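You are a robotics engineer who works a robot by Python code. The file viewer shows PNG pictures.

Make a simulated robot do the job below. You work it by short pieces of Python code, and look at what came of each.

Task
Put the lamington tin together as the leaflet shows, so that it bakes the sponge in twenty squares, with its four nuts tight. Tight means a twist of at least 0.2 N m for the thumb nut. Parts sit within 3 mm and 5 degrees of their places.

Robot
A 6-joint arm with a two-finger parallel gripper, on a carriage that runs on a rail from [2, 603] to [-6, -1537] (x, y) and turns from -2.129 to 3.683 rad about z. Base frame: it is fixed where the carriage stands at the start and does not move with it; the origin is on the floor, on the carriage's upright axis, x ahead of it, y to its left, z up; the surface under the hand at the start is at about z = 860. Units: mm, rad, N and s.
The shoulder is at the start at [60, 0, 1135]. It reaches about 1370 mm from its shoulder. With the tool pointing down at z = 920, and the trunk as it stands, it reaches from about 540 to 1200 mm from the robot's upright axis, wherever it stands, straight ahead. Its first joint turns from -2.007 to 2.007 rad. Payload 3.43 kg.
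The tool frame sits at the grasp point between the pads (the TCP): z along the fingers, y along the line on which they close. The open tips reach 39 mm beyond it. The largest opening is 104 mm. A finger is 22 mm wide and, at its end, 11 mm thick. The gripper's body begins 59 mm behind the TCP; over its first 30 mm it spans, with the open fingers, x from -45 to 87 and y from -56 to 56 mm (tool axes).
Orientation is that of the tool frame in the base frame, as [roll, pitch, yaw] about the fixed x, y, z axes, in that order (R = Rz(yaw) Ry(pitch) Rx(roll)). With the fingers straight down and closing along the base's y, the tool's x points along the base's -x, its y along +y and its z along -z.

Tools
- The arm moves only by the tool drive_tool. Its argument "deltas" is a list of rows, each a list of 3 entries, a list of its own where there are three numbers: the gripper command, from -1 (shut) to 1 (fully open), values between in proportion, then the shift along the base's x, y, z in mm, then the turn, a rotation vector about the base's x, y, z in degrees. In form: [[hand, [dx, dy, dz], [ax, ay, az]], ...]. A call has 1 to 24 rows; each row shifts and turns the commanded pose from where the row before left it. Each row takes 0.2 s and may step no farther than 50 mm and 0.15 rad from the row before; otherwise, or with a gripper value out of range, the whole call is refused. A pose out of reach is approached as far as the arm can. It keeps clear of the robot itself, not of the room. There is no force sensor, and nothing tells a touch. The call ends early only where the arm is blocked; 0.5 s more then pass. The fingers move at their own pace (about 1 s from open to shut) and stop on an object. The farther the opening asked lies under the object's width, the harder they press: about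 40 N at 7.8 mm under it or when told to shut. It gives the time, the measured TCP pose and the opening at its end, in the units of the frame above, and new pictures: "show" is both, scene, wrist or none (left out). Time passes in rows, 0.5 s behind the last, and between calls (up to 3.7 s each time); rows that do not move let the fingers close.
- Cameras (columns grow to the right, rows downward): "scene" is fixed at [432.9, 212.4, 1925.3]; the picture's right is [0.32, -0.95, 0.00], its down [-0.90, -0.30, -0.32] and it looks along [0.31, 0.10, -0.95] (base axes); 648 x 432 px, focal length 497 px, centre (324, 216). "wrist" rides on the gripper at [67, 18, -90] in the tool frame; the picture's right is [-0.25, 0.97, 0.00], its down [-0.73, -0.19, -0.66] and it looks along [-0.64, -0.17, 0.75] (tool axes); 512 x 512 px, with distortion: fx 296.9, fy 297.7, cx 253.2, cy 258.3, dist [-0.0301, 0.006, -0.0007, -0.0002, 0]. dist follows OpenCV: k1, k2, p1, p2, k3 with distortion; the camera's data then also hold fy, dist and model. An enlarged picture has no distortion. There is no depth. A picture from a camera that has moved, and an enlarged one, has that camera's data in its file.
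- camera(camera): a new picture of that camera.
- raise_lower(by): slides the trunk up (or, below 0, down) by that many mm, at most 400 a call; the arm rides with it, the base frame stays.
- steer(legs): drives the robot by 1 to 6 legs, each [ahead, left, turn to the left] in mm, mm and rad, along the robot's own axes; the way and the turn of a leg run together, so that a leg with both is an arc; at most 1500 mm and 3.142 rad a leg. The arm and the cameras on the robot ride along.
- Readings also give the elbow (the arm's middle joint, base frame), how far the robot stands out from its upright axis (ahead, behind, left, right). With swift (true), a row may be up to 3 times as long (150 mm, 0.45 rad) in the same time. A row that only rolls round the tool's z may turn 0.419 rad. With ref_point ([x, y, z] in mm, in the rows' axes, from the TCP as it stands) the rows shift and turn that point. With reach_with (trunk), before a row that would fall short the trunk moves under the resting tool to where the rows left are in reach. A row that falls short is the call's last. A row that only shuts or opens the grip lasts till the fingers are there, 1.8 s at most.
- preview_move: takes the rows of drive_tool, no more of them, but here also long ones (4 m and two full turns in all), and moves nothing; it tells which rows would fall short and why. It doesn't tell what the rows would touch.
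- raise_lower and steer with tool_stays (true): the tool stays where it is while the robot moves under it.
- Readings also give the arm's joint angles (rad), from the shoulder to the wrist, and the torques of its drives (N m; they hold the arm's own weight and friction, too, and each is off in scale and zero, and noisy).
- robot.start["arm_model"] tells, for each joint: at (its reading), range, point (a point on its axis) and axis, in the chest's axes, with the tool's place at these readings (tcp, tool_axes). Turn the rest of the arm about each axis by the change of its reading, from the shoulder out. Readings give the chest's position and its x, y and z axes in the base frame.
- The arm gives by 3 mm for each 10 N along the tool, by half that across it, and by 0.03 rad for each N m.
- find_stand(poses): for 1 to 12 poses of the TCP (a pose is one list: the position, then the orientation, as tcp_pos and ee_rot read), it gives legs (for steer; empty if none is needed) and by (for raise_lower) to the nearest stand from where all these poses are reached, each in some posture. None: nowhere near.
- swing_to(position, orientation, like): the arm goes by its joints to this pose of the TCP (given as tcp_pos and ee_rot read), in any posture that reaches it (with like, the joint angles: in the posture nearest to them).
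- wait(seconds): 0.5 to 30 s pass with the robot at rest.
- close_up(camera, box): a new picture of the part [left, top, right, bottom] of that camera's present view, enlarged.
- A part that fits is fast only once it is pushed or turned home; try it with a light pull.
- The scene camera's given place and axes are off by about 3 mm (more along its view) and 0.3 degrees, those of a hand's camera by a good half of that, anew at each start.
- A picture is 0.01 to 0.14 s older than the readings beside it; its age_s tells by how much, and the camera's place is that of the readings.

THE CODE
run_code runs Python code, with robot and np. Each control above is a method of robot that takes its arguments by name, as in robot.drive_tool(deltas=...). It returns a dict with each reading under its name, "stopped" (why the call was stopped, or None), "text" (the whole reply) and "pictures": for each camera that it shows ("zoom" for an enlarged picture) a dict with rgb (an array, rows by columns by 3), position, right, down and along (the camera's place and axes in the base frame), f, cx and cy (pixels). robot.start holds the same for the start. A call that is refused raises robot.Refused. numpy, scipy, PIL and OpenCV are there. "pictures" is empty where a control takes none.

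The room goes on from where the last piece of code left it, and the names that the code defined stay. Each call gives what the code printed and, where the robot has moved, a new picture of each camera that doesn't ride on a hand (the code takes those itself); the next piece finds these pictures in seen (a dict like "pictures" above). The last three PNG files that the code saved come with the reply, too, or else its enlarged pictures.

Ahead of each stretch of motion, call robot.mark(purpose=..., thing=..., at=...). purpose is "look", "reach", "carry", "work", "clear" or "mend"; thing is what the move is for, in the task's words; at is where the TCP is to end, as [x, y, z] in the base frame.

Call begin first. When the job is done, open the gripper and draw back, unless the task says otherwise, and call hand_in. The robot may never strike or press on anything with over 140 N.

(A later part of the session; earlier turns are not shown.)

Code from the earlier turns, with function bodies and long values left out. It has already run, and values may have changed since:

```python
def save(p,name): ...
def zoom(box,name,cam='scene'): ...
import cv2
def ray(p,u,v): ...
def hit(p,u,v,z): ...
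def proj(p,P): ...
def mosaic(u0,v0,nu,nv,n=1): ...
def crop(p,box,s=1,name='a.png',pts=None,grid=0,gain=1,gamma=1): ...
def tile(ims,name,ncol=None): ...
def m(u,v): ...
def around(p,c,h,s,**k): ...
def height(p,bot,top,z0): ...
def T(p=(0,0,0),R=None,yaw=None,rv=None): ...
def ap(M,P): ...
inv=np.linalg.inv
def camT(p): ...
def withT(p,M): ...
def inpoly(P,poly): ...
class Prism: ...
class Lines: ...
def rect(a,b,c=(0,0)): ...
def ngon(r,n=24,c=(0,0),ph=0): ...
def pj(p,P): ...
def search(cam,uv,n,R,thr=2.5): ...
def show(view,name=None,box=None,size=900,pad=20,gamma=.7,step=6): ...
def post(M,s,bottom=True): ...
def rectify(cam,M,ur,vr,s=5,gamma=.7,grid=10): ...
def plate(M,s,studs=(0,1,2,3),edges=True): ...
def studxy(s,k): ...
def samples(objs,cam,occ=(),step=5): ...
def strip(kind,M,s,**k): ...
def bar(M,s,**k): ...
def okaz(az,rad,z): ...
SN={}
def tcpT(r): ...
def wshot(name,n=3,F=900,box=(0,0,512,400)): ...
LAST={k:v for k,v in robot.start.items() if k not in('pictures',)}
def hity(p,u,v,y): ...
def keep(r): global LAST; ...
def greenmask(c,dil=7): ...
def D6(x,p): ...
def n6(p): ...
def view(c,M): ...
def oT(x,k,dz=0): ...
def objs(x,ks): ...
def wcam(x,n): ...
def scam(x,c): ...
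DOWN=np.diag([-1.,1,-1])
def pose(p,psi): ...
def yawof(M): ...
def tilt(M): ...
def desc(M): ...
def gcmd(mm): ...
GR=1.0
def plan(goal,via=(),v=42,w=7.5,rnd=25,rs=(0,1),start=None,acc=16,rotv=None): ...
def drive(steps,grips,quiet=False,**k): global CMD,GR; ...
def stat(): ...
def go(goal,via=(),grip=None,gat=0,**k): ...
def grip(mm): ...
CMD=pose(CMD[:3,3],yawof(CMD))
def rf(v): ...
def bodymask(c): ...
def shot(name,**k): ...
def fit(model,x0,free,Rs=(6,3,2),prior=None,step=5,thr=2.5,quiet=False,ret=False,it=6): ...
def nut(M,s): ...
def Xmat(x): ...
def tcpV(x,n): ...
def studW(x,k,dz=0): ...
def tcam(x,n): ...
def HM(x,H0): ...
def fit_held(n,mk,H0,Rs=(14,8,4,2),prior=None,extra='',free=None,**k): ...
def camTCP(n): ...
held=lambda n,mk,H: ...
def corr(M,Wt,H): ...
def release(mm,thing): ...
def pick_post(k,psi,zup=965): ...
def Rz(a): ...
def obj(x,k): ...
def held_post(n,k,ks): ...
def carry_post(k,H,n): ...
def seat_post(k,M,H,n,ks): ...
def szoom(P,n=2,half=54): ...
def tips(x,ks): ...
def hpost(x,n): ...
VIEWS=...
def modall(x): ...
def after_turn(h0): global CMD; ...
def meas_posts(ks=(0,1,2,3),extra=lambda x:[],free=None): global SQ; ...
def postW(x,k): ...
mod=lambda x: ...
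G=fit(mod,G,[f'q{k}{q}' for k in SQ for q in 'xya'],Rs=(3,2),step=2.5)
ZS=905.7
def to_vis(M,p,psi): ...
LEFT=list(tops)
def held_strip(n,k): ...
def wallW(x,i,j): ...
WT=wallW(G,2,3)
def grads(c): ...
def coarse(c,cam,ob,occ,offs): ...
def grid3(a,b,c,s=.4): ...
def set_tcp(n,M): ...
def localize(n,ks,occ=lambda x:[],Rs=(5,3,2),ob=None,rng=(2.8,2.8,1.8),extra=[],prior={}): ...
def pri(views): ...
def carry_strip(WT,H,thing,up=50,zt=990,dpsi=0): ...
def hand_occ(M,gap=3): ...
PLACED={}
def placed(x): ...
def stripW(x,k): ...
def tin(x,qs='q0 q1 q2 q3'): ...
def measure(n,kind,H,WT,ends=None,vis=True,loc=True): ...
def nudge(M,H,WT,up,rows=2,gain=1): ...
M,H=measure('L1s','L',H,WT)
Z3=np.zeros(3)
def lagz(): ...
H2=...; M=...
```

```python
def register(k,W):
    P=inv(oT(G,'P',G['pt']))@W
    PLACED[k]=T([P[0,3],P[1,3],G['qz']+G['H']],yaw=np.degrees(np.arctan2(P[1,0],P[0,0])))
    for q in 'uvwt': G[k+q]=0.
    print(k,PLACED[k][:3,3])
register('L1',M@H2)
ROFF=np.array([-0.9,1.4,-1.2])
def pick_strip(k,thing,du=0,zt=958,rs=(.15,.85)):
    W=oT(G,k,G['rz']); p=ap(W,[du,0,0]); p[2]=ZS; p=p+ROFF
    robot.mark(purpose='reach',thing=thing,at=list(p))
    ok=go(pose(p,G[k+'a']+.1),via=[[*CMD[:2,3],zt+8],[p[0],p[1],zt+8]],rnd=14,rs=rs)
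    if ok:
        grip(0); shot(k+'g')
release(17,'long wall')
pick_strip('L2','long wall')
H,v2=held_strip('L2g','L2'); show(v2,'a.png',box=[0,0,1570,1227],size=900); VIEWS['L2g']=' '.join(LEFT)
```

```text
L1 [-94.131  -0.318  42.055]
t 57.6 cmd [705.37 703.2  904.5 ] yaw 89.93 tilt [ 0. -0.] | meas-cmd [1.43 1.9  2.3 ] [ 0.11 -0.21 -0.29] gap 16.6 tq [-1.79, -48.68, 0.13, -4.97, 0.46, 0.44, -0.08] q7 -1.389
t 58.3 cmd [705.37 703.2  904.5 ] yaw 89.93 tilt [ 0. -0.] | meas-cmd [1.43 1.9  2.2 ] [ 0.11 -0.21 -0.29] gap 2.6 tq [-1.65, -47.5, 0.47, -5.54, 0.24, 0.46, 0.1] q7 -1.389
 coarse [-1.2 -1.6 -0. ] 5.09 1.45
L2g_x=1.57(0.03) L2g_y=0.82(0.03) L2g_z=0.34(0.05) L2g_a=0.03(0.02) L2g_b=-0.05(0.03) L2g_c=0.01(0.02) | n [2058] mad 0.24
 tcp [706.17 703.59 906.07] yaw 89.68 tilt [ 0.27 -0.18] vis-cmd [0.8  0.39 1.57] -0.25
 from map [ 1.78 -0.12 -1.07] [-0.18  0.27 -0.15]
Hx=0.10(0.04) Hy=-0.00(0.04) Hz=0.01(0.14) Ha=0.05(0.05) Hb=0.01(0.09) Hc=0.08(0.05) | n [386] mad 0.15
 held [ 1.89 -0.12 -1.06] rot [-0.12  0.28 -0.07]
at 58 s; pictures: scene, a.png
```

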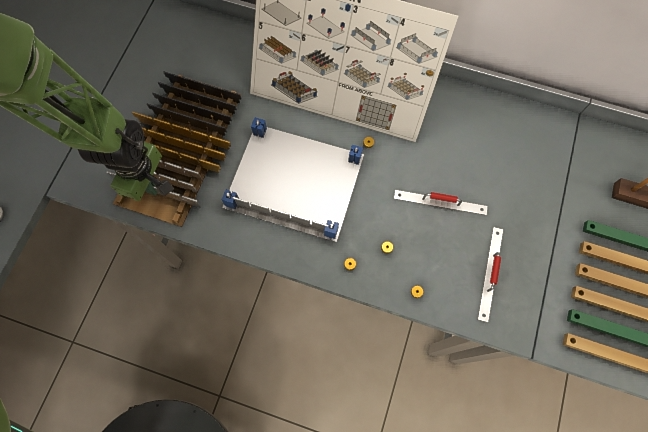

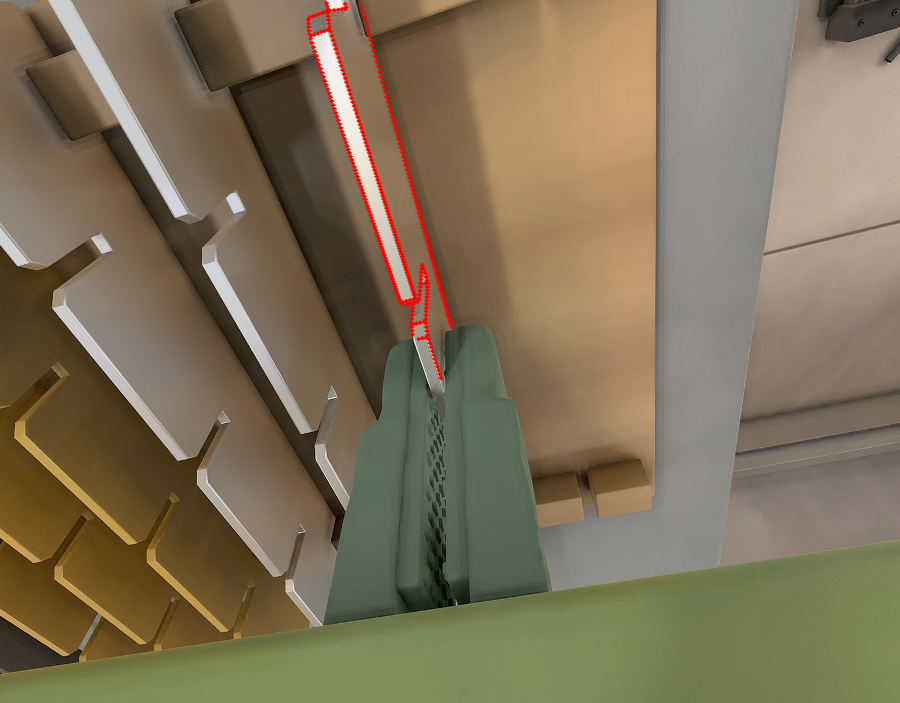

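```python
def measure(n,kind,H,WT,ends=None,vis=True,loc=True,ob=None):
    mk=lambda M,x:strip(kind,M,x); L=G['L'+kind]/2; ob=ob or tin
    if loc: M,v=localize(n,'',ob=ob,occ=lambda x:[mk(tcpV(x,n)@H,x)])
    M=tcpV(G,n); W=M@H
    zs=[szoom(ap(W,[s*(L-25),0,-35]),2) for s in (1,-1)] if ends is None else ends; SN[n]['ends']=zs
    for z in zs: z['mask']=greenmask(z,5)
    x=dict(G); x.update({q:0. for q in n6('H')})
    def mod(x):
        Mx=tcpV(x,n); s=mk(Mx@HM(x,H),x); t=ob(x)
        return [(wcam(x,n),t+[s],[])]+[(scam(x,z),[s],t+hand_occ(Mx)) for z in zs]
    p={**pri([n]),'Ha':.2,'Hb':.05,'Hc':.2,'Hx':.3,'Hy':.15,'Hz':.1}
    x=fit(mod,x,n6(n+'_')+n6('H'),Rs=(4,3,2,2),prior=p,step=3.5)
    G.update({k:x[k] for k in n6(n+'_')}); H2=HM(x,H); M=tcpV(G,n); W=M@H2; E=inv(WT)@W
    print(' tcp',desc(M),'vis-cmd',(M[:3,3]-SN[n]['cmd'][:3,3]).round(2),round(yawof(M)-yawof(SN[n]['cmd']),2))
    print(' bottom ends in target frame (along, across, up):',(ap(E,[L,0,-G['H']])-[L,0,-G['H']]).round(2),(ap(E,[-L,0,-G['H']])-[-L,0,-G['H']]).round(2))
    if vis:
        vs=mod(x); t=ob(x); ims=[]
        for z,s in zip(zs,(1,-1)):
            u,v=pj(scam(x,z),ap(W,[s*(L-8),0,-32]))[0]; ims.append(show((scam(x,z),vs[1][1]+t,hand_occ(M)),box=[max(u-75,0),max(v-65,0),u+75,v+65],size=520,step=4))
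        tile(ims,'b.png'); show(vs[0],'a.png',box=[0,0,1570,1227],size=1000,step=9)
    return M,H2
OFF=np.array([-0.8,0.8,-1.0])
WT=wallW(G,0,1); carry_strip(WT,H,'long wall',up=47,dpsi=.2)
shot('L2p'); M,H2=measure('L2p','L',H,WT)
keep(robot.wait(seconds=1)); stat()
shot('L2p2'); M,H2=measure('L2p2','L',H,WT)
```

```text
[928.6  418.78 907.26] yaw 91.06 tilt [ 0.28 -0.12]
t 61.6 cmd [927.8  419.58 953.26] yaw 91.26 tilt [ 0. -0.] | meas-cmd [ 2.1  -0.88  2.24] [-0.    0.09  0.16] gap 2.6 tq [-2.81, -54.82, 0.16, -11.12, 0.5, 0.22, -0.08] q7 -1.78
 coarse [-0.8  0.  -0.6] 5.51 1.22
L2p_x=0.72(0.49) L2p_y=0.42(0.19) L2p_z=0.15(0.43) L2p_a=-0.03(0.07) L2p_b=0.01(0.09) L2p_c=-0.00(0.06) | n [143] mad 0.04
 tcp [929.51 417.23 955.13] yaw 91.35 tilt [0.14 0.04] vis-cmd [ 1.72 -2.35  1.87] 0.08
L2p_x=0.22(0.13) L2p_y=0.46(0.16) L2p_z=0.57(0.29) L2p_a=-0.02(0.06) L2p_b=0.02(0.07) L2p_c=-0.01(0.05) Hx=0.03(0.03) Hy=0.02(0.03) Hz=0.02(0.08) Ha=0.06(0.05) Hb=-0.00(0.05) Hc=0.07(0.04) | n [693, 125, 163] mad 0.20
 tcp [929.47 417.73 954.71] yaw 91.35 tilt [0.14 0.03] vis-cmd [ 1.67 -1.85  1.45] 0.09
 bottom ends in target frame (along, across, up): [-1.2  -0.36 47.16] [-1.2  -1.19 47.7 ]
t 62.6 cmd [927.8  419.58 953.26] yaw 91.26 tilt [ 0. -0.] | meas-cmd [0.2  0.02 1.84] [-0.    0.09  0.16] gap 2.6 tq [-1.61, -54.99, 0.78, -12.37, 0.44, 0.29, -0.01] q7 -1.778
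 coarse [-1.2  0.4 -1.8] 5.5 1.41
L2p2_x=1.09(0.54) L2p2_y=0.85(0.19) L2p2_z=0.72(0.49) L2p2_a=0.01(0.07) L2p2_b=0.04(0.09) L2p2_c=-0.06(0.06) | n [150] mad 0.04
 tcp [929.63 419.28 954.34] yaw 91.40 tilt [0.14 0.12] vis-cmd [ 1.83 -0.3   1.08] 0.14
L2p2_x=1.41(0.13) L2p2_y=0.95(0.15) L2p2_z=0.49(0.28) L2p2_a=0.00(0.06) L2p2_b=0.02(0.07) L2p2_c=-0.05(0.05) Hx=0.03(0.03) Hy=0.00(0.03) Hz=0.01(0.08) Ha=0.07(0.05) Hb=-0.01(0.05) Hc=0.09(0.04) | n [710, 126, 163] mad 0.22
 tcp [929.54 418.95 954.57] yaw 91.39 tilt [0.15 0.12] vis-cmd [ 1.74 -0.63  1.31] 0.13
 bottom ends in target frame (along, across, up): [ 0.03 -0.38 47.07] [ 0.04 -1.29 47.54]
at 63 s; pictures: scene, b.png, a.png
```

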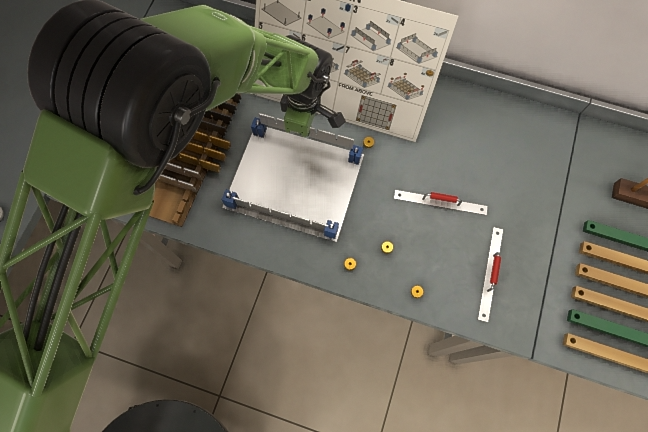

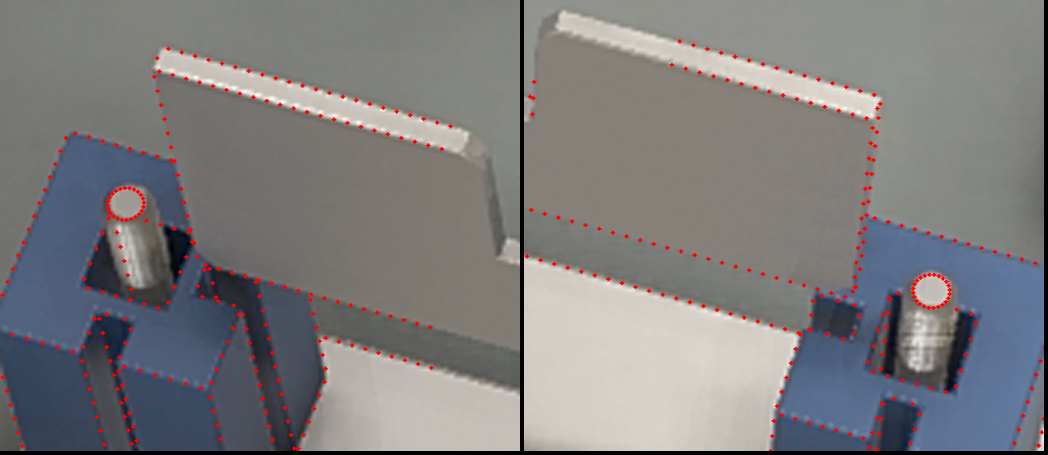

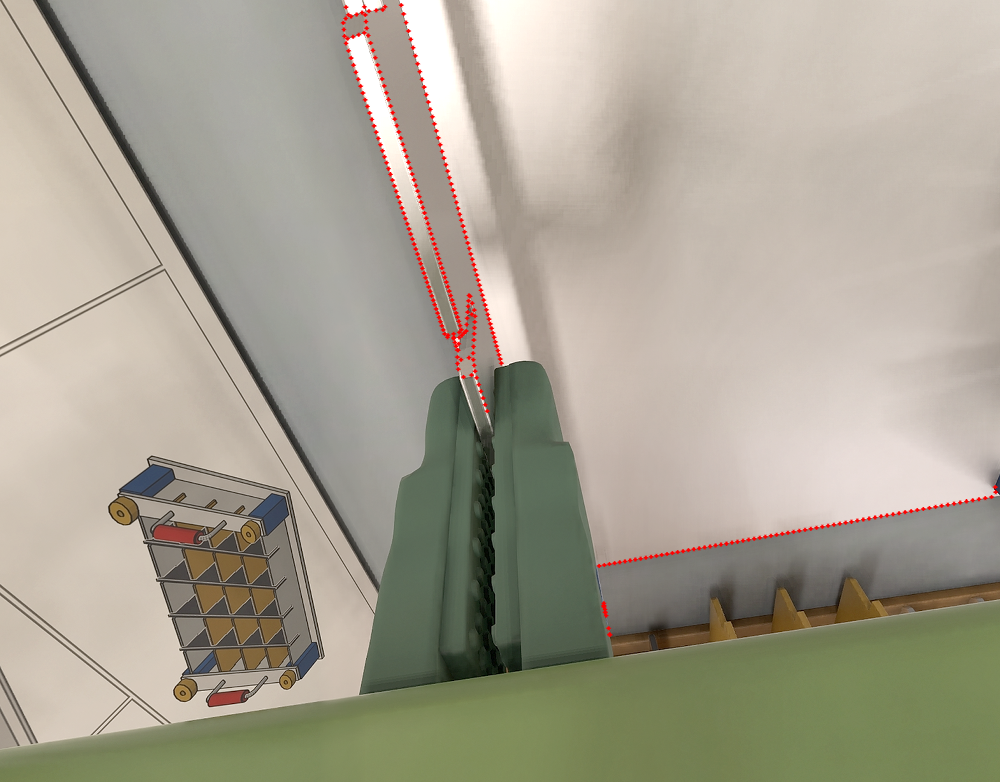

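```python
def nudge(M,H,WT,up,rows=2,gain=1,settle=3):
    Wt=WT@T([0,0,up]); W=M@H
    da=(np.degrees(np.arctan2(Wt[1,0],Wt[0,0])-np.arctan2(W[1,0],W[0,0]))+180)%360-180
    b=ap(W,[0,0,-G['H']]); d=ap(Wt,[0,0,-G['H']])-(M[:3,3]+Rz(da)@(b-M[:3,3])); print(' nudge',d.round(2),round(da,2))
    st=[(np.array([d[0]*gain,d[1]*gain,d[2]/rows]),np.array([0,0,da*gain]))]+[(np.array([0,0,d[2]/rows]),Z3)]*(rows-1)+[(Z3,Z3)]*settle
    return drive(st,GR)
nudge(M,H2,WT,43.5)
shot('L2q'); M,H2=measure('L2q','L',H,WT)
```

```text
nudge [-0.82 -0.05 -3.8 ] -0.24
t 63.6 cmd [926.97 419.53 949.46] yaw 91.02 tilt [ 0. -0.] | meas-cmd [2.63 1.97 1.64] [-0.    0.09 -0.18] gap 2.6 tq [-0.95, -56.16, -1.06, -11.54, 0.18, 0.33, -0.11] q7 -1.772
 coarse [-0.8  0.8 -1.2] 5.4 1.61
L2q_x=0.08(0.73) L2q_y=0.65(0.17) L2q_z=0.04(0.62) L2q_a=-0.00(0.07) L2q_b=-0.00(0.09) L2q_c=0.00(0.06) | n [153] mad 0.04
 tcp [928.87 419.12 950.31] yaw 90.92 tilt [0.08 0.14] vis-cmd [ 1.9  -0.41  0.85] -0.11
L2q_x=0.56(0.14) L2q_y=0.74(0.14) L2q_z=-0.12(0.27) L2q_a=0.02(0.06) L2q_b=-0.07(0.07) L2q_c=0.03(0.05) Hx=0.05(0.03) Hy=0.00(0.03) Hz=0.03(0.08) Ha=0.06(0.05) Hb=-0.01(0.05) Hc=0.08(0.04) | n [717, 122, 169] mad 0.21
 tcp [928.78 418.65 950.48] yaw 90.89 tilt [0.15 0.12] vis-cmd [ 1.81 -0.88  1.02] -0.13
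 bottom ends in target frame (along, across, up): [-0.27 -0.53 42.95] [-0.27  0.45 43.43]
at 64 s; pictures: scene, b.png, a.png
```

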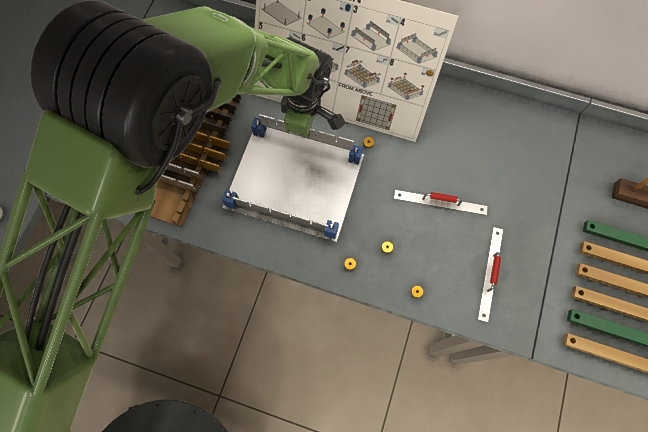

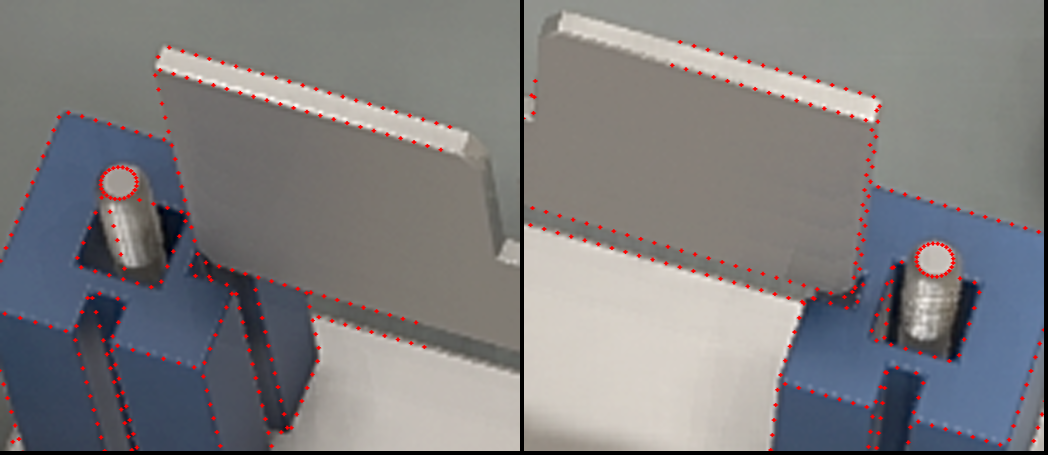

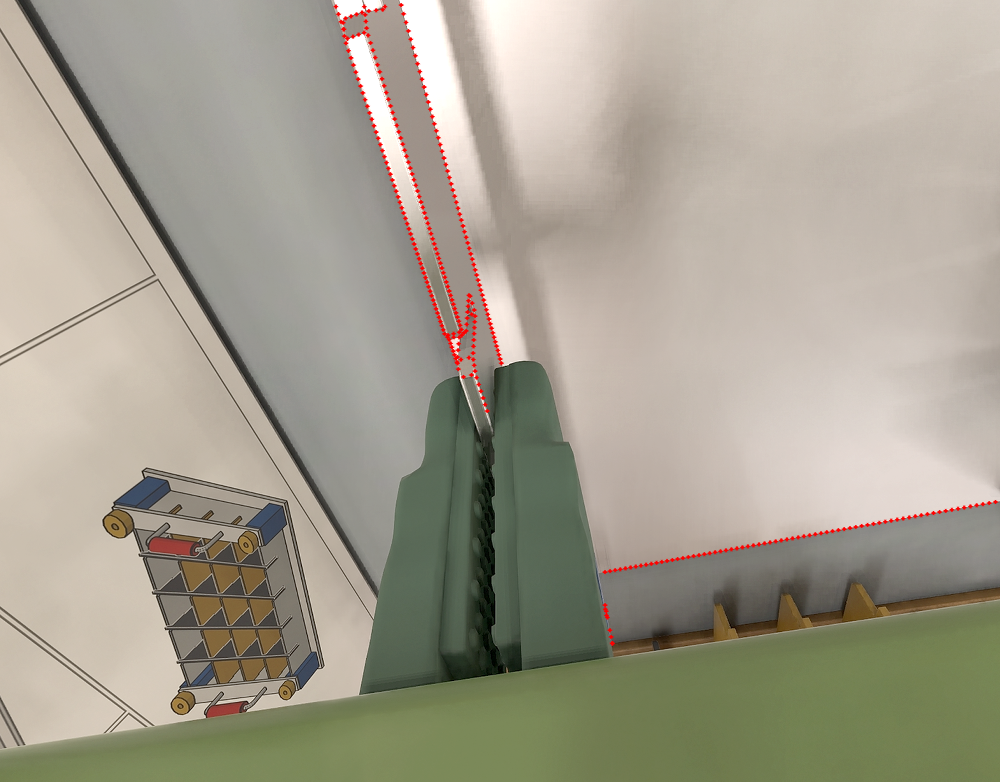

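```python
drive([(np.array([0,0.1,-1.5]),np.array([0,0,.08])),(np.array([0,0,-1.8]),Z3),(np.array([0,0,-2.2]),Z3),(Z3,Z3)],GR)
G['wb']=2;G['wv']=2.5
shot('L2r'); M,H2=measure('L2r','L',H,WT)
```

```text
t 64.6 cmd [926.97 419.63 943.96] yaw 91.10 tilt [ 0. -0.] | meas-cmd [1.73 0.37 1.04] [-0.    0.09 -0.26] gap 2.6 tq [-0.68, -56.55, -0.22, -13.67, 0.37, 0.55, 0.07] q7 -1.772
 coarse [-1.6 -2.8  1.2] 5.36 1.53
L2r_x=0.70(0.73) L2r_y=0.97(0.15) L2r_z=0.56(0.60) L2r_a=0.03(0.07) L2r_b=0.02(0.09) L2r_c=-0.03(0.05) | n [229] mad 0.07
 tcp [928.93 418.71 944.59] yaw 90.86 tilt [0.15 0.12] vis-cmd [ 1.95 -0.92  0.63] -0.24
L2r_x=0.87(0.13) L2r_y=1.00(0.12) L2r_z=0.47(0.24) L2r_a=0.05(0.06) L2r_b=-0.00(0.06) L2r_c=-0.02(0.04) Hx=0.03(0.03) Hy=0.04(0.03) Hz=0.01(0.08) Ha=0.03(0.04) Hb=0.00(0.05) Hc=-0.02(0.04) | n [814, 124, 162] mad 0.13
 tcp [928.9  418.55 944.68] yaw 90.86 tilt [0.17 0.11] vis-cmd [ 1.92 -1.08  0.72] -0.25
 bottom ends in target frame (along, across, up): [-0.35 -0.45 37.21] [-0.35  0.25 37.62]
at 65 s; pictures: scene, b.png, a.png
```

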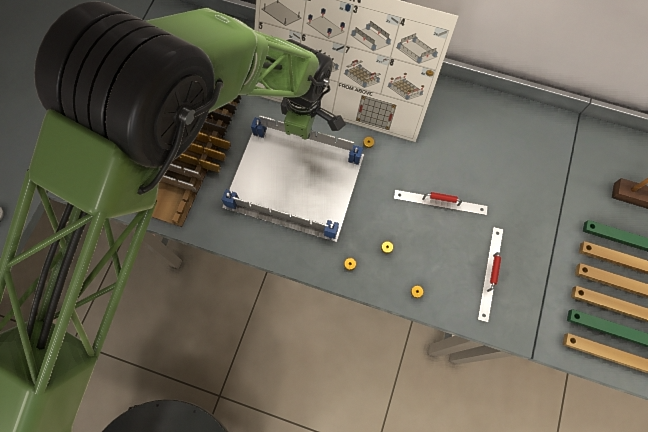

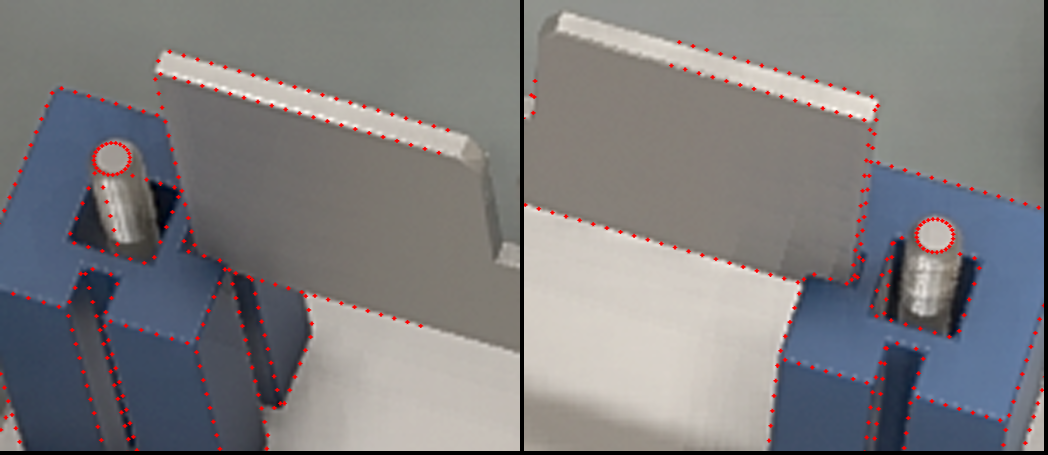

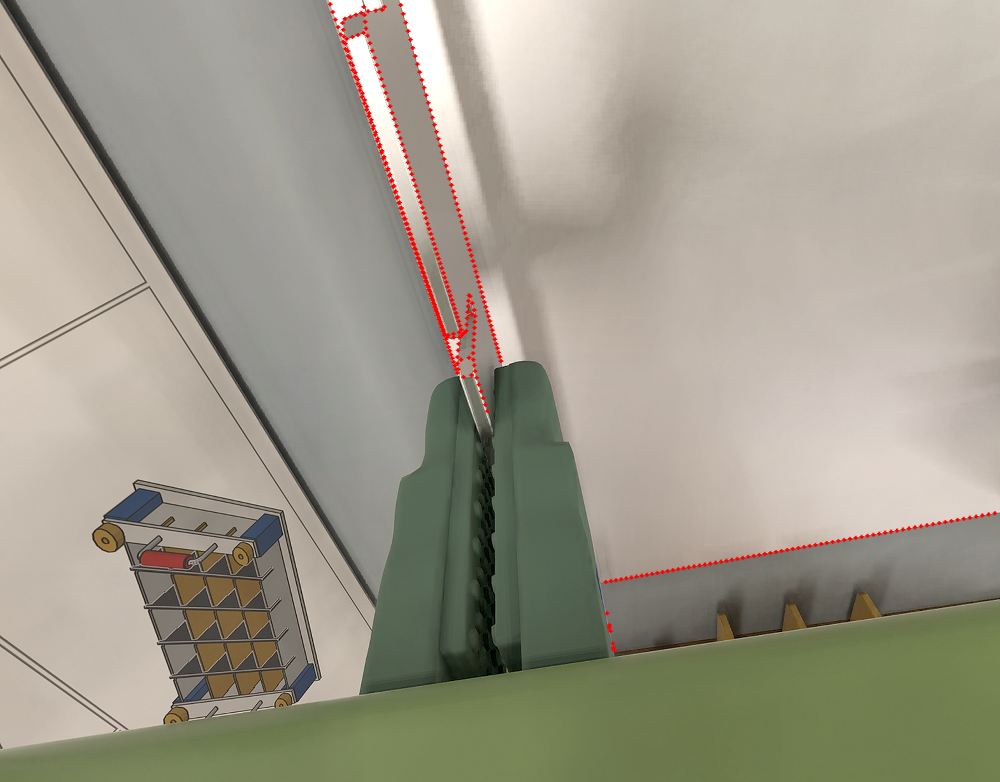

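```python
def slide(d):
    f=np.array([5,8,9,8,5,2.5]); drive([(np.array([0,0,-d*a/f.sum()]),Z3) for a in f],GR)
slide(38.3)
shot('L2d'); M,H2=measure('L2d','L',H,WT)
```

```text
t 66.0 cmd [926.97 419.63 905.66] yaw 91.10 tilt [ 0. -0.] | meas-cmd [ 1.33 -0.63  1.24] [ 0.11  0.09 -0.26] gap 2.6 tq [-1.46, -56.19, 1.02, -10.83, 0.55, 0.46, -0.11] q7 -1.775
 coarse [-1.2  0.8 -1.8] 5.99 0.21
L2d_x=0.01(1.00) L2d_y=1.65(0.27) L2d_z=0.44(0.97) L2d_a=-0.01(0.09) L2d_b=0.01(0.09) L2d_c=-0.02(0.06) | n [72] mad 0.06
 tcp [928.03 418.24 906.82] yaw 90.95 tilt [0.24 0.1 ] vis-cmd [ 1.06 -1.39  1.16] -0.15
L2d_x=-0.03(0.24) L2d_y=2.02(0.17) L2d_z=-1.01(0.42) L2d_a=-0.02(0.08) L2d_b=0.02(0.08) L2d_c=-0.02(0.05) Hx=-0.01(0.03) Hy=0.01(0.04) Hz=-0.04(0.09) Ha=0.09(0.05) Hb=0.01(0.05) Hc=-0.06(0.04) | n [592, 101, 118] mad 0.25
 tcp [927.66 418.26 908.27] yaw 90.95 tilt [0.23 0.11] vis-cmd [ 0.68 -1.37  2.61] -0.16
 bottom ends in target frame (along, across, up): [-0.53  0.96  0.93] [-0.53  1.15  1.18]
at 66 s; pictures: scene, b.png, a.png
```

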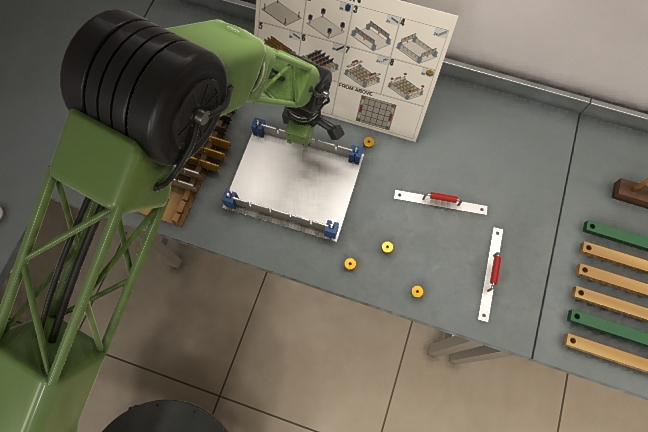

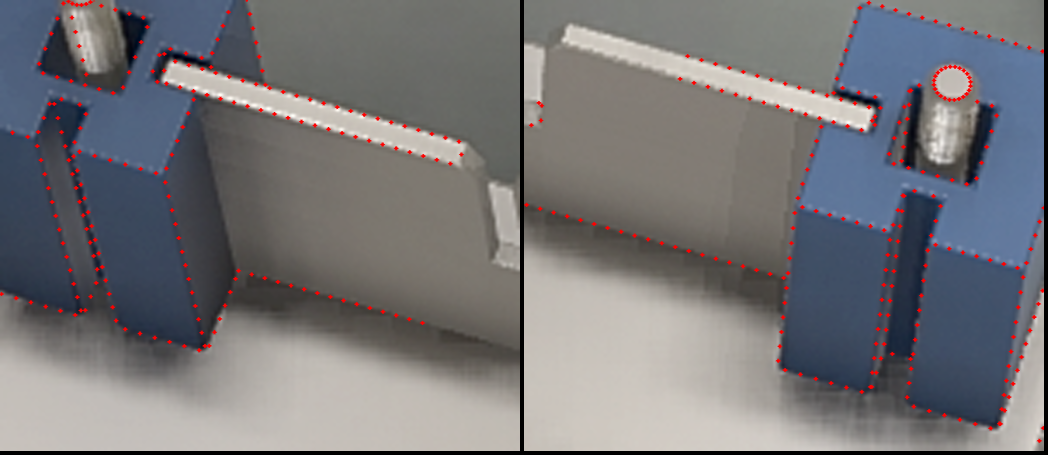

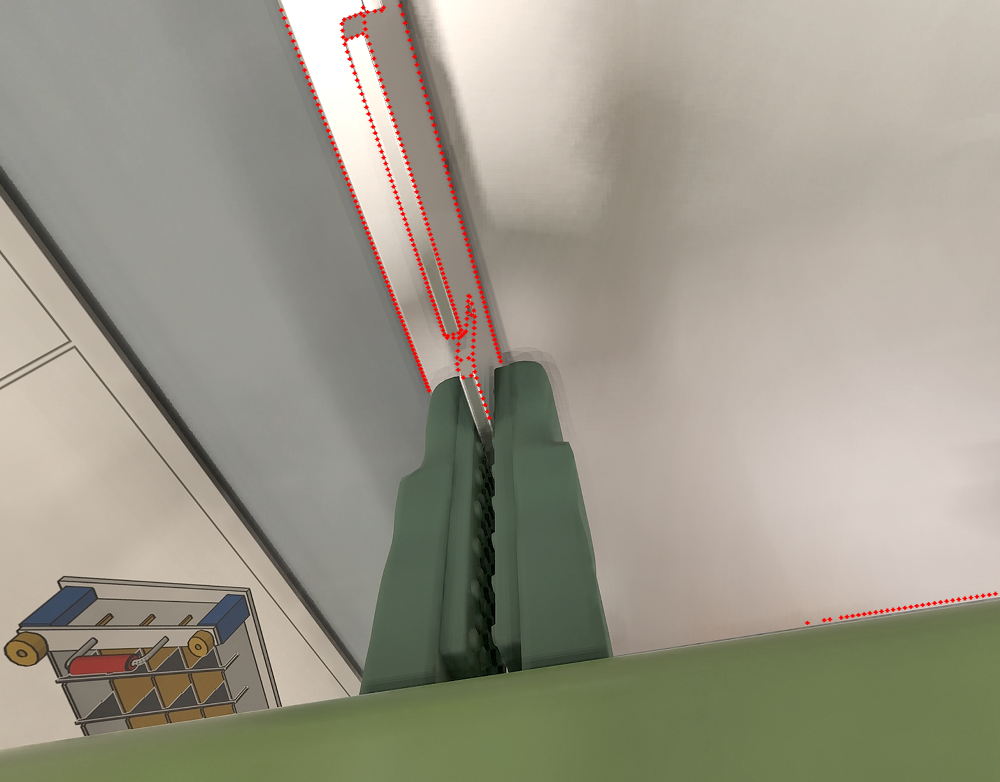

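```python
register('L2',WT@T([-.4,.4,0]))
ROFF=np.array([-0.9,0.6,-1.2])
release(17,'long wall')
pick_strip('S1','short wall')
H,v2=held_strip('S1g','S1'); show(v2,'a.png',box=[0,0,1570,1227],size=800); VIEWS['S1g']=' '.join(LEFT)
def smosaic(u0,v0,nu,nv,n=2):
    """blended sixfold mosaic of the scene camera"""
    ov=robot.camera(camera='scene')['pictures']['scene']['rgb']; su,sv=98,64; W=(su*(nu-1)+108)*6; Hh=(sv*(nv-1)+72)*6
    acc=np.zeros((Hh,W,3),np.float32); wt=np.zeros((Hh,W),np.float32)
    a=np.minimum(np.minimum(np.arange(648)+1,648-np.arange(648))[None]/50,np.minimum(np.arange(432)+1,432-np.arange(432))[:,None]/40).clip(0,1)
    for j in range(nv):
        for i in range(nu):
            l,t=u0+su*i,v0+sv*j; im=0
            for k in range(n): z=zoom([l,t,l+108,t+72],None); im=im+z['rgb'].astype(np.float32)/n
            g=np.median((ov[t:t+72,l:l+108]+3.)/(cv2.resize(im,(108,72),interpolation=cv2.INTER_AREA)+3),axis=(0,1))
            acc[sv*j*6:sv*j*6+432,su*i*6:su*i*6+648]+=im*g*a[...,None]; wt[sv*j*6:sv*j*6+432,su*i*6:su*i*6+648]+=a
            if i==j==0: c={k:v for k,v in z.items() if k!='rgb'}
    c['rgb']=(acc/wt[...,None]).clip(0,255).astype(np.uint8); return c
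def meas_tin(freeP=True,ob=None,extra=[],occ=lambda x:[],name='b.png'):
    global MT
    MT=smosaic(190,105,2,2) if False else smosaic(185,95,2,3); MT['mask']=greenmask(MT,5)
    mod=lambda x:[(scam(x,MT),(ob or tin)(x),occ(x))]
    fr=(['Px','Py','Pa'] if freeP else [])+[f'q{k}{q}' for k in range(4) for q in 'xya']+[k+q for k in PLACED for q in 'uvt']+extra
    y=fit(mod,G,fr,Rs=(4,3,2,2),step=3,prior={k:1 for k in fr}); show(mod(y)[0],name,size=1100,step=7)
    for k in PLACED:
        E=inv(oT(y,'P',y['pt']))@stripW(y,k); print('  ',k,E[:3,3].round(2),np.degrees(np.arctan2(E[1,0],E[0,0])).round(2))
    return y
G=meas_tin()
```

```text
L2 [93.361 -0.228 42.055]
t 69.7 cmd [736.37 702.25 904.5 ] yaw 89.93 tilt [ 0. -0.] | meas-cmd [1.33 0.45 2.  ] [ 0.34 -0.09  0.06] gap 16.8 tq [-1.08, -48.81, 1.04, -5.54, 0.29, 0.24, -0.32] q7 -1.417
t 70.4 cmd [736.37 702.25 904.5 ] yaw 89.93 tilt [ 0. -0.] | meas-cmd [1.33 0.55 1.9 ] [ 0.34 -0.09  0.06] gap 2.6 tq [-0.7, -49.16, 1.46, -5.17, 0.56, 0.45, -0.29] q7 -1.417
 coarse [-2.4 -0.4  0.6] 4.86 1.39
S1g_x=0.21(0.04) S1g_y=2.34(0.03) S1g_z=-0.66(0.05) S1g_a=-0.01(0.02) S1g_b=-0.07(0.03) S1g_c=0.05(0.02) | n [1876] mad 0.24
 tcp [736.97 700.84 906.13] yaw 89.89 tilt [ 0.43 -0.14] vis-cmd [ 0.6  -1.41  1.63] -0.04
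 from map [-0.82 -0.3  -1.  ] [-0.13  0.43  0.06]
Hx=-0.01(0.10) Hy=0.25(0.05) Hz=0.03(0.19) Ha=0.04(0.05) Hb=-0.00(0.10) Hc=-0.08(0.04) | n [373] mad 0.14
 held [-0.83 -0.05 -0.97] rot [-0.1   0.42 -0.02]
Px=834.86(0.05) Py=414.86(0.04) Pa=1.16(0.03) q0x=0.15(0.12) q0y=0.11(0.10) q0a=-0.33(0.43) q1x=-0.09(0.12) q1y=0.13(0.10) q1a=0.55(0.38) q2x=-0.08(0.12) q2y=-0.18(0.11) q2a=-0.46(0.42) q3x=-0.03(0.13) q3y=0.13(0.10) q3a=0.50(0.41) L1u=0.06(0.11) L1v=0.08(0.06) L1t=-0.05(0.04) L2u=-0.02(0.10) L2v=-0.03(0.06) L2t=-0.12(0.05) | n [2928] mad 0.17
   L1 [-94.21  -0.26  42.06] 90.12
   L2 [93.39 -0.25 42.06] 89.88
at 70 s; pictures: scene, a.png, b.png
```

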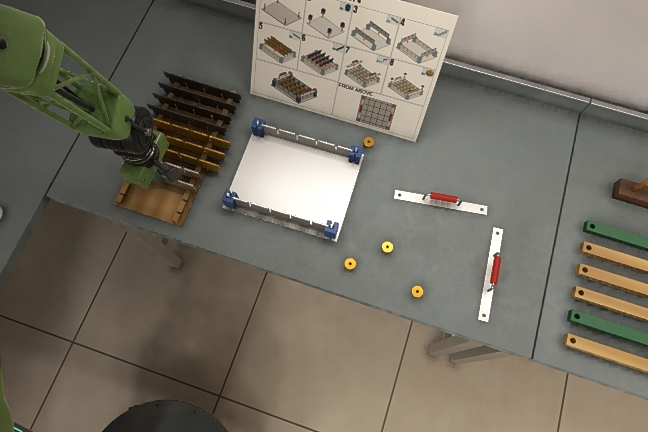

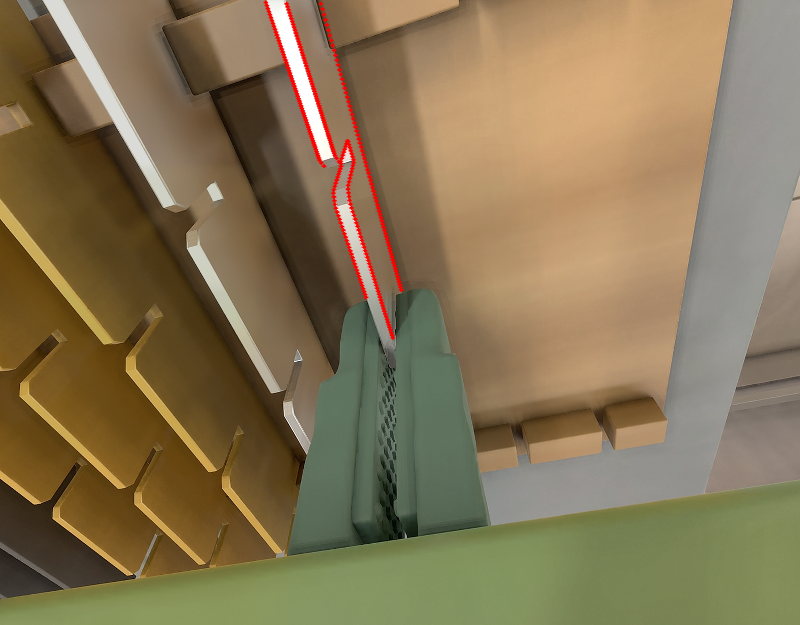

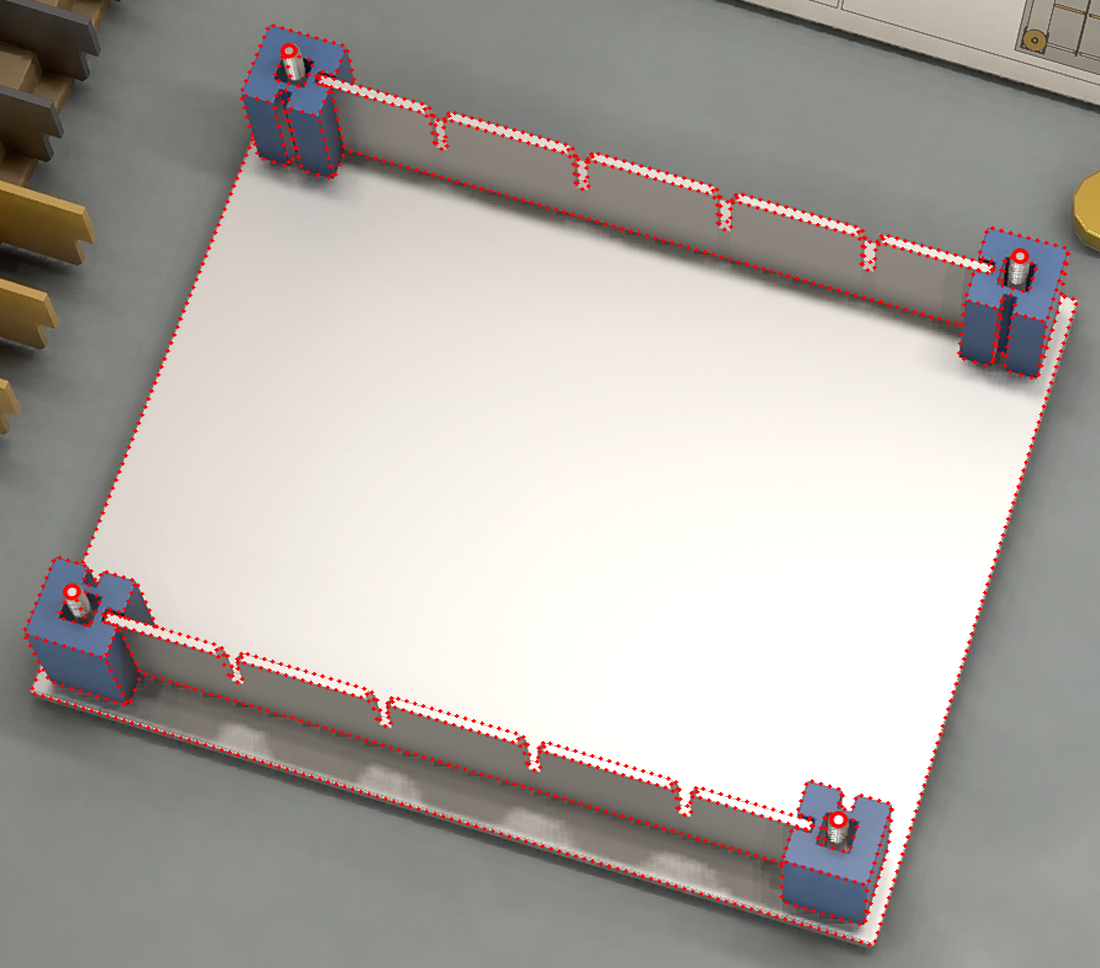

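```python
def settle(n=3): return [(Z3,Z3)]*n
def carry_strip(WT,H,thing,up=47,zt=990,dpsi=0.1):
    tgt=WT@inv(H); p=ap(WT,[0,0,0])-Rz(yawof(tgt))@DOWN@H[:3,3]+OFF; print(desc(tgt))
    robot.mark(purpose='carry',thing=thing,at=list(p))
    st=plan(pose(p+[0,0,up],yawof(tgt)+dpsi),via=[[*CMD[:2,3],zt+5],[p[0],p[1],zt+5]],rnd=15,rs=ROT)
    return drive(st+settle(2),GR)
ROT=(.24,.86)
OFF=np.array([-1.2,0.7,-1.1])
WT=wallW(G,0,2); carry_strip(WT,H,'short wall')
shot('S1p'); M,H2=measure('S1p','S',H,WT)
```

```text
[831.68 532.37 907.34] yaw 1.23 tilt [-0.09 -0.42]
t 75.3 cmd [830.47 533.08 953.25] yaw 1.33 tilt [ 0. -0.] | meas-cmd [1.73 0.92 2.05] [-0.2  -0.12  0.08] gap 2.6 tq [-1.59, -50.64, 0.6, -9.15, 0.28, 0.31, 0.18] q7 -0.08
 coarse [-1.2 -0.8 -1.2] 5.29 2.37
S1p_x=1.15(0.14) S1p_y=-0.87(0.07) S1p_z=0.61(0.14) S1p_a=-0.05(0.04) S1p_b=0.07(0.07) S1p_c=0.01(0.02) | n [931] mad 0.22
 tcp [831.14 531.69 954.75] yaw 1.47 tilt [-0.16 -0.19] vis-cmd [ 0.67 -1.39  1.51] 0.14
S1p_x=0.95(0.13) S1p_y=-0.74(0.06) S1p_z=0.63(0.12) S1p_a=-0.00(0.03) S1p_b=0.16(0.06) S1p_c=0.04(0.02) Hx=-0.01(0.08) Hy=-0.04(0.04) Hz=-0.11(0.09) Ha=-0.04(0.04) Hb=0.02(0.05) Hc=-0.04(0.04) | n [1722, 56, 189] mad 0.28
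 tcp [831.34 531.83 954.73] yaw 1.44 tilt [-0.21 -0.1 ] vis-cmd [ 0.86 -1.25  1.49] 0.1
 bottom ends in target frame (along, across, up): [-0.59 -0.27 46.98] [-0.58 -0.99 48.01]
at 75 s; pictures: scene, b.png, a.png
```

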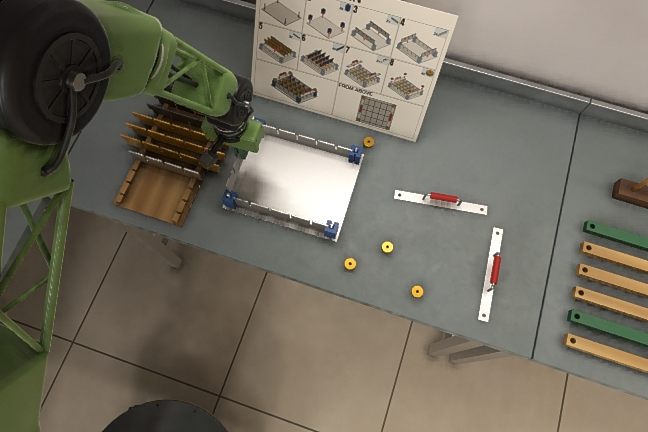

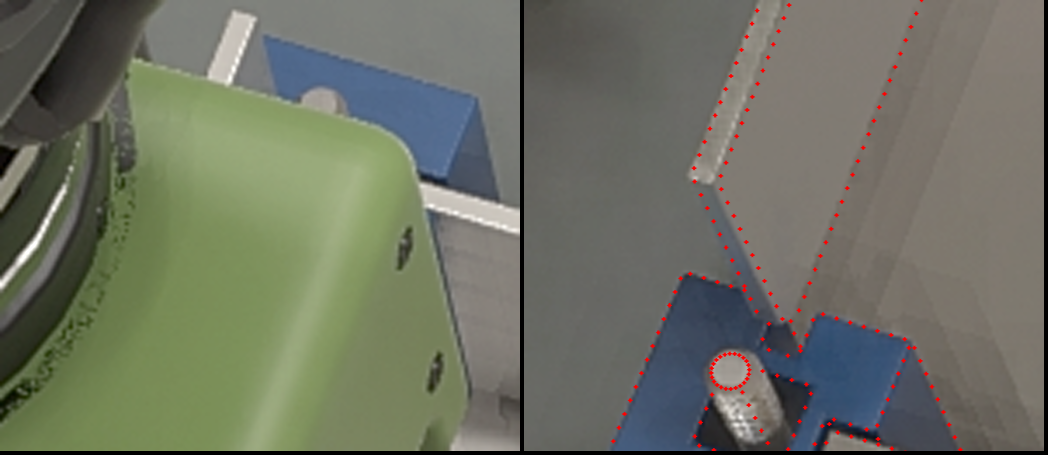

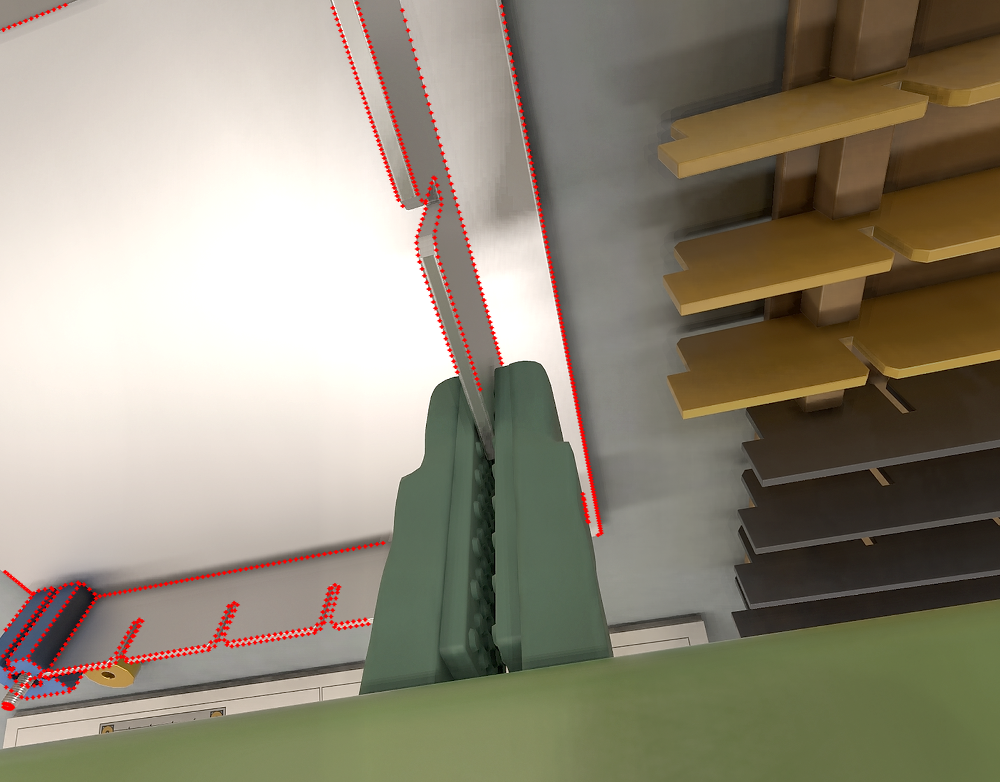

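```python
def step(d,yaw=0,rows=2,n=2):
    d=np.array(d,float); return drive([(np.array([d[0],d[1],d[2]/rows]),np.array([0,0,yaw]))]+[(np.array([0,0,d[2]/rows]),Z3)]*(rows-1)+settle(n),GR)
step([0.55,0.45,-3.8],-.12)
shot('S1q'); M,H2=measure('S1q','S',H,WT)
```

```text
t 76.2 cmd [831.02 533.53 949.45] yaw 1.21 tilt [ 0. -0.] | meas-cmd [1.08 0.07 1.65] [-0.15 -0.12 -0.38] gap 2.6 tq [-1.05, -51.29, 0.29, -9.24, 0.15, 0.12, -0.09] q7 -0.072
 coarse [ 0.   0.8 -1.2] 5.27 2.36
S1q_x=0.14(0.15) S1q_y=1.06(0.07) S1q_z=1.08(0.14) S1q_a=-0.05(0.04) S1q_b=-0.05(0.07) S1q_c=-0.01(0.02) | n [940] mad 0.32
 tcp [831.22 532.52 950.83] yaw 0.85 tilt [-0.22 -0.25] vis-cmd [ 0.2  -1.01  1.38] -0.36
S1q_x=0.23(0.11) S1q_y=1.02(0.06) S1q_z=1.11(0.12) S1q_a=-0.07(0.03) S1q_b=-0.10(0.05) S1q_c=-0.02(0.02) Hx=-0.10(0.07) Hy=-0.08(0.04) Hz=0.07(0.09) Ha=-0.06(0.04) Hb=-0.02(0.05) Hc=-0.05(0.04) | n [1731, 53, 185] mad 0.29
 tcp [831.13 532.47 950.8 ] yaw 0.86 tilt [-0.2 -0.3] vis-cmd [ 0.11 -1.06  1.36] -0.35
 bottom ends in target frame (along, across, up): [-0.53 -0.49 43.22] [-0.53  0.47 43.56]
at 76 s; pictures: scene, b.png, a.png
```

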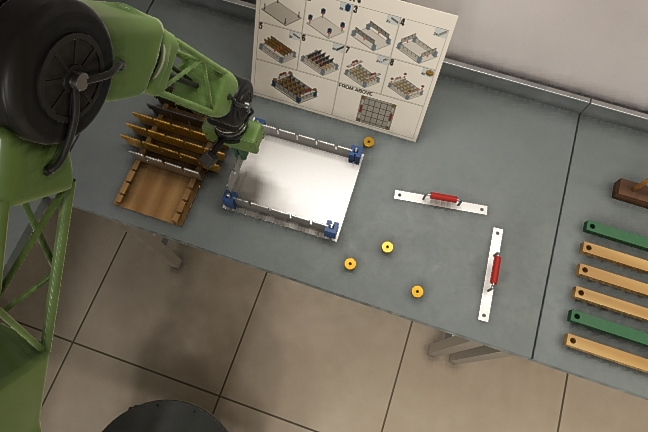

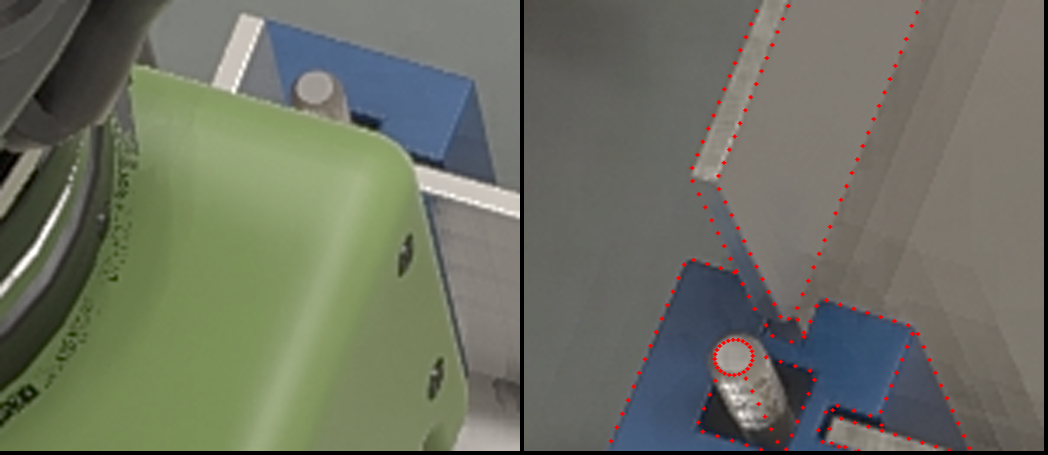

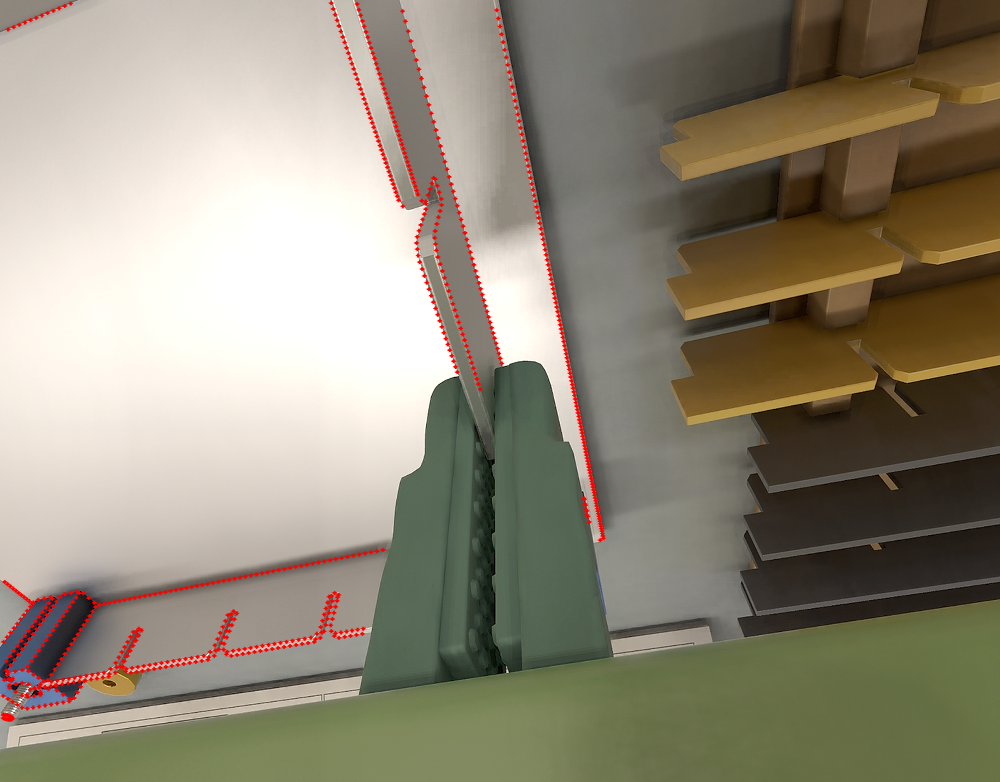

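```python
step([0.2,0,-5.5],.05,rows=3,n=1)
shot('S1r'); M,H2=measure('S1r','S',H,WT)
```

```text
t 77.1 cmd [831.22 533.53 943.95] yaw 1.26 tilt [ 0. -0.] | meas-cmd [ 0.58 -1.43 -0.35] [-0.15 -0.12 -0.43] gap 2.6 tq [-2.89, -51.39, -0.01, -9.14, 0.15, 0.58, -0.1] q7 -0.072
 coarse [-0.4  1.2 -0.6] 5.4 2.41
S1r_x=0.74(0.15) S1r_y=1.51(0.06) S1r_z=0.15(0.18) S1r_a=-0.02(0.04) S1r_b=0.01(0.07) S1r_c=0.01(0.03) | n [885] mad 0.18
 tcp [831.96 532.69 945.65] yaw 0.93 tilt [-0.17 -0.2 ] vis-cmd [ 0.74 -0.83  1.7 ] -0.33
S1r_x=0.82(0.12) S1r_y=1.48(0.05) S1r_z=0.14(0.15) S1r_a=-0.04(0.03) S1r_b=-0.01(0.06) S1r_c=-0.01(0.02) Hx=-0.11(0.07) Hy=-0.07(0.04) Hz=0.07(0.09) Ha=-0.05(0.04) Hb=-0.02(0.05) Hc=-0.05(0.04) | n [1669, 54, 187] mad 0.21
 tcp [831.88 532.66 945.66] yaw 0.94 tilt [-0.16 -0.22] vis-cmd [ 0.65 -0.87  1.71] -0.32
 bottom ends in target frame (along, across, up): [ 0.18 -0.16 37.97] [ 0.19  0.55 38.53]
at 77 s; pictures: scene, b.png, a.png
```

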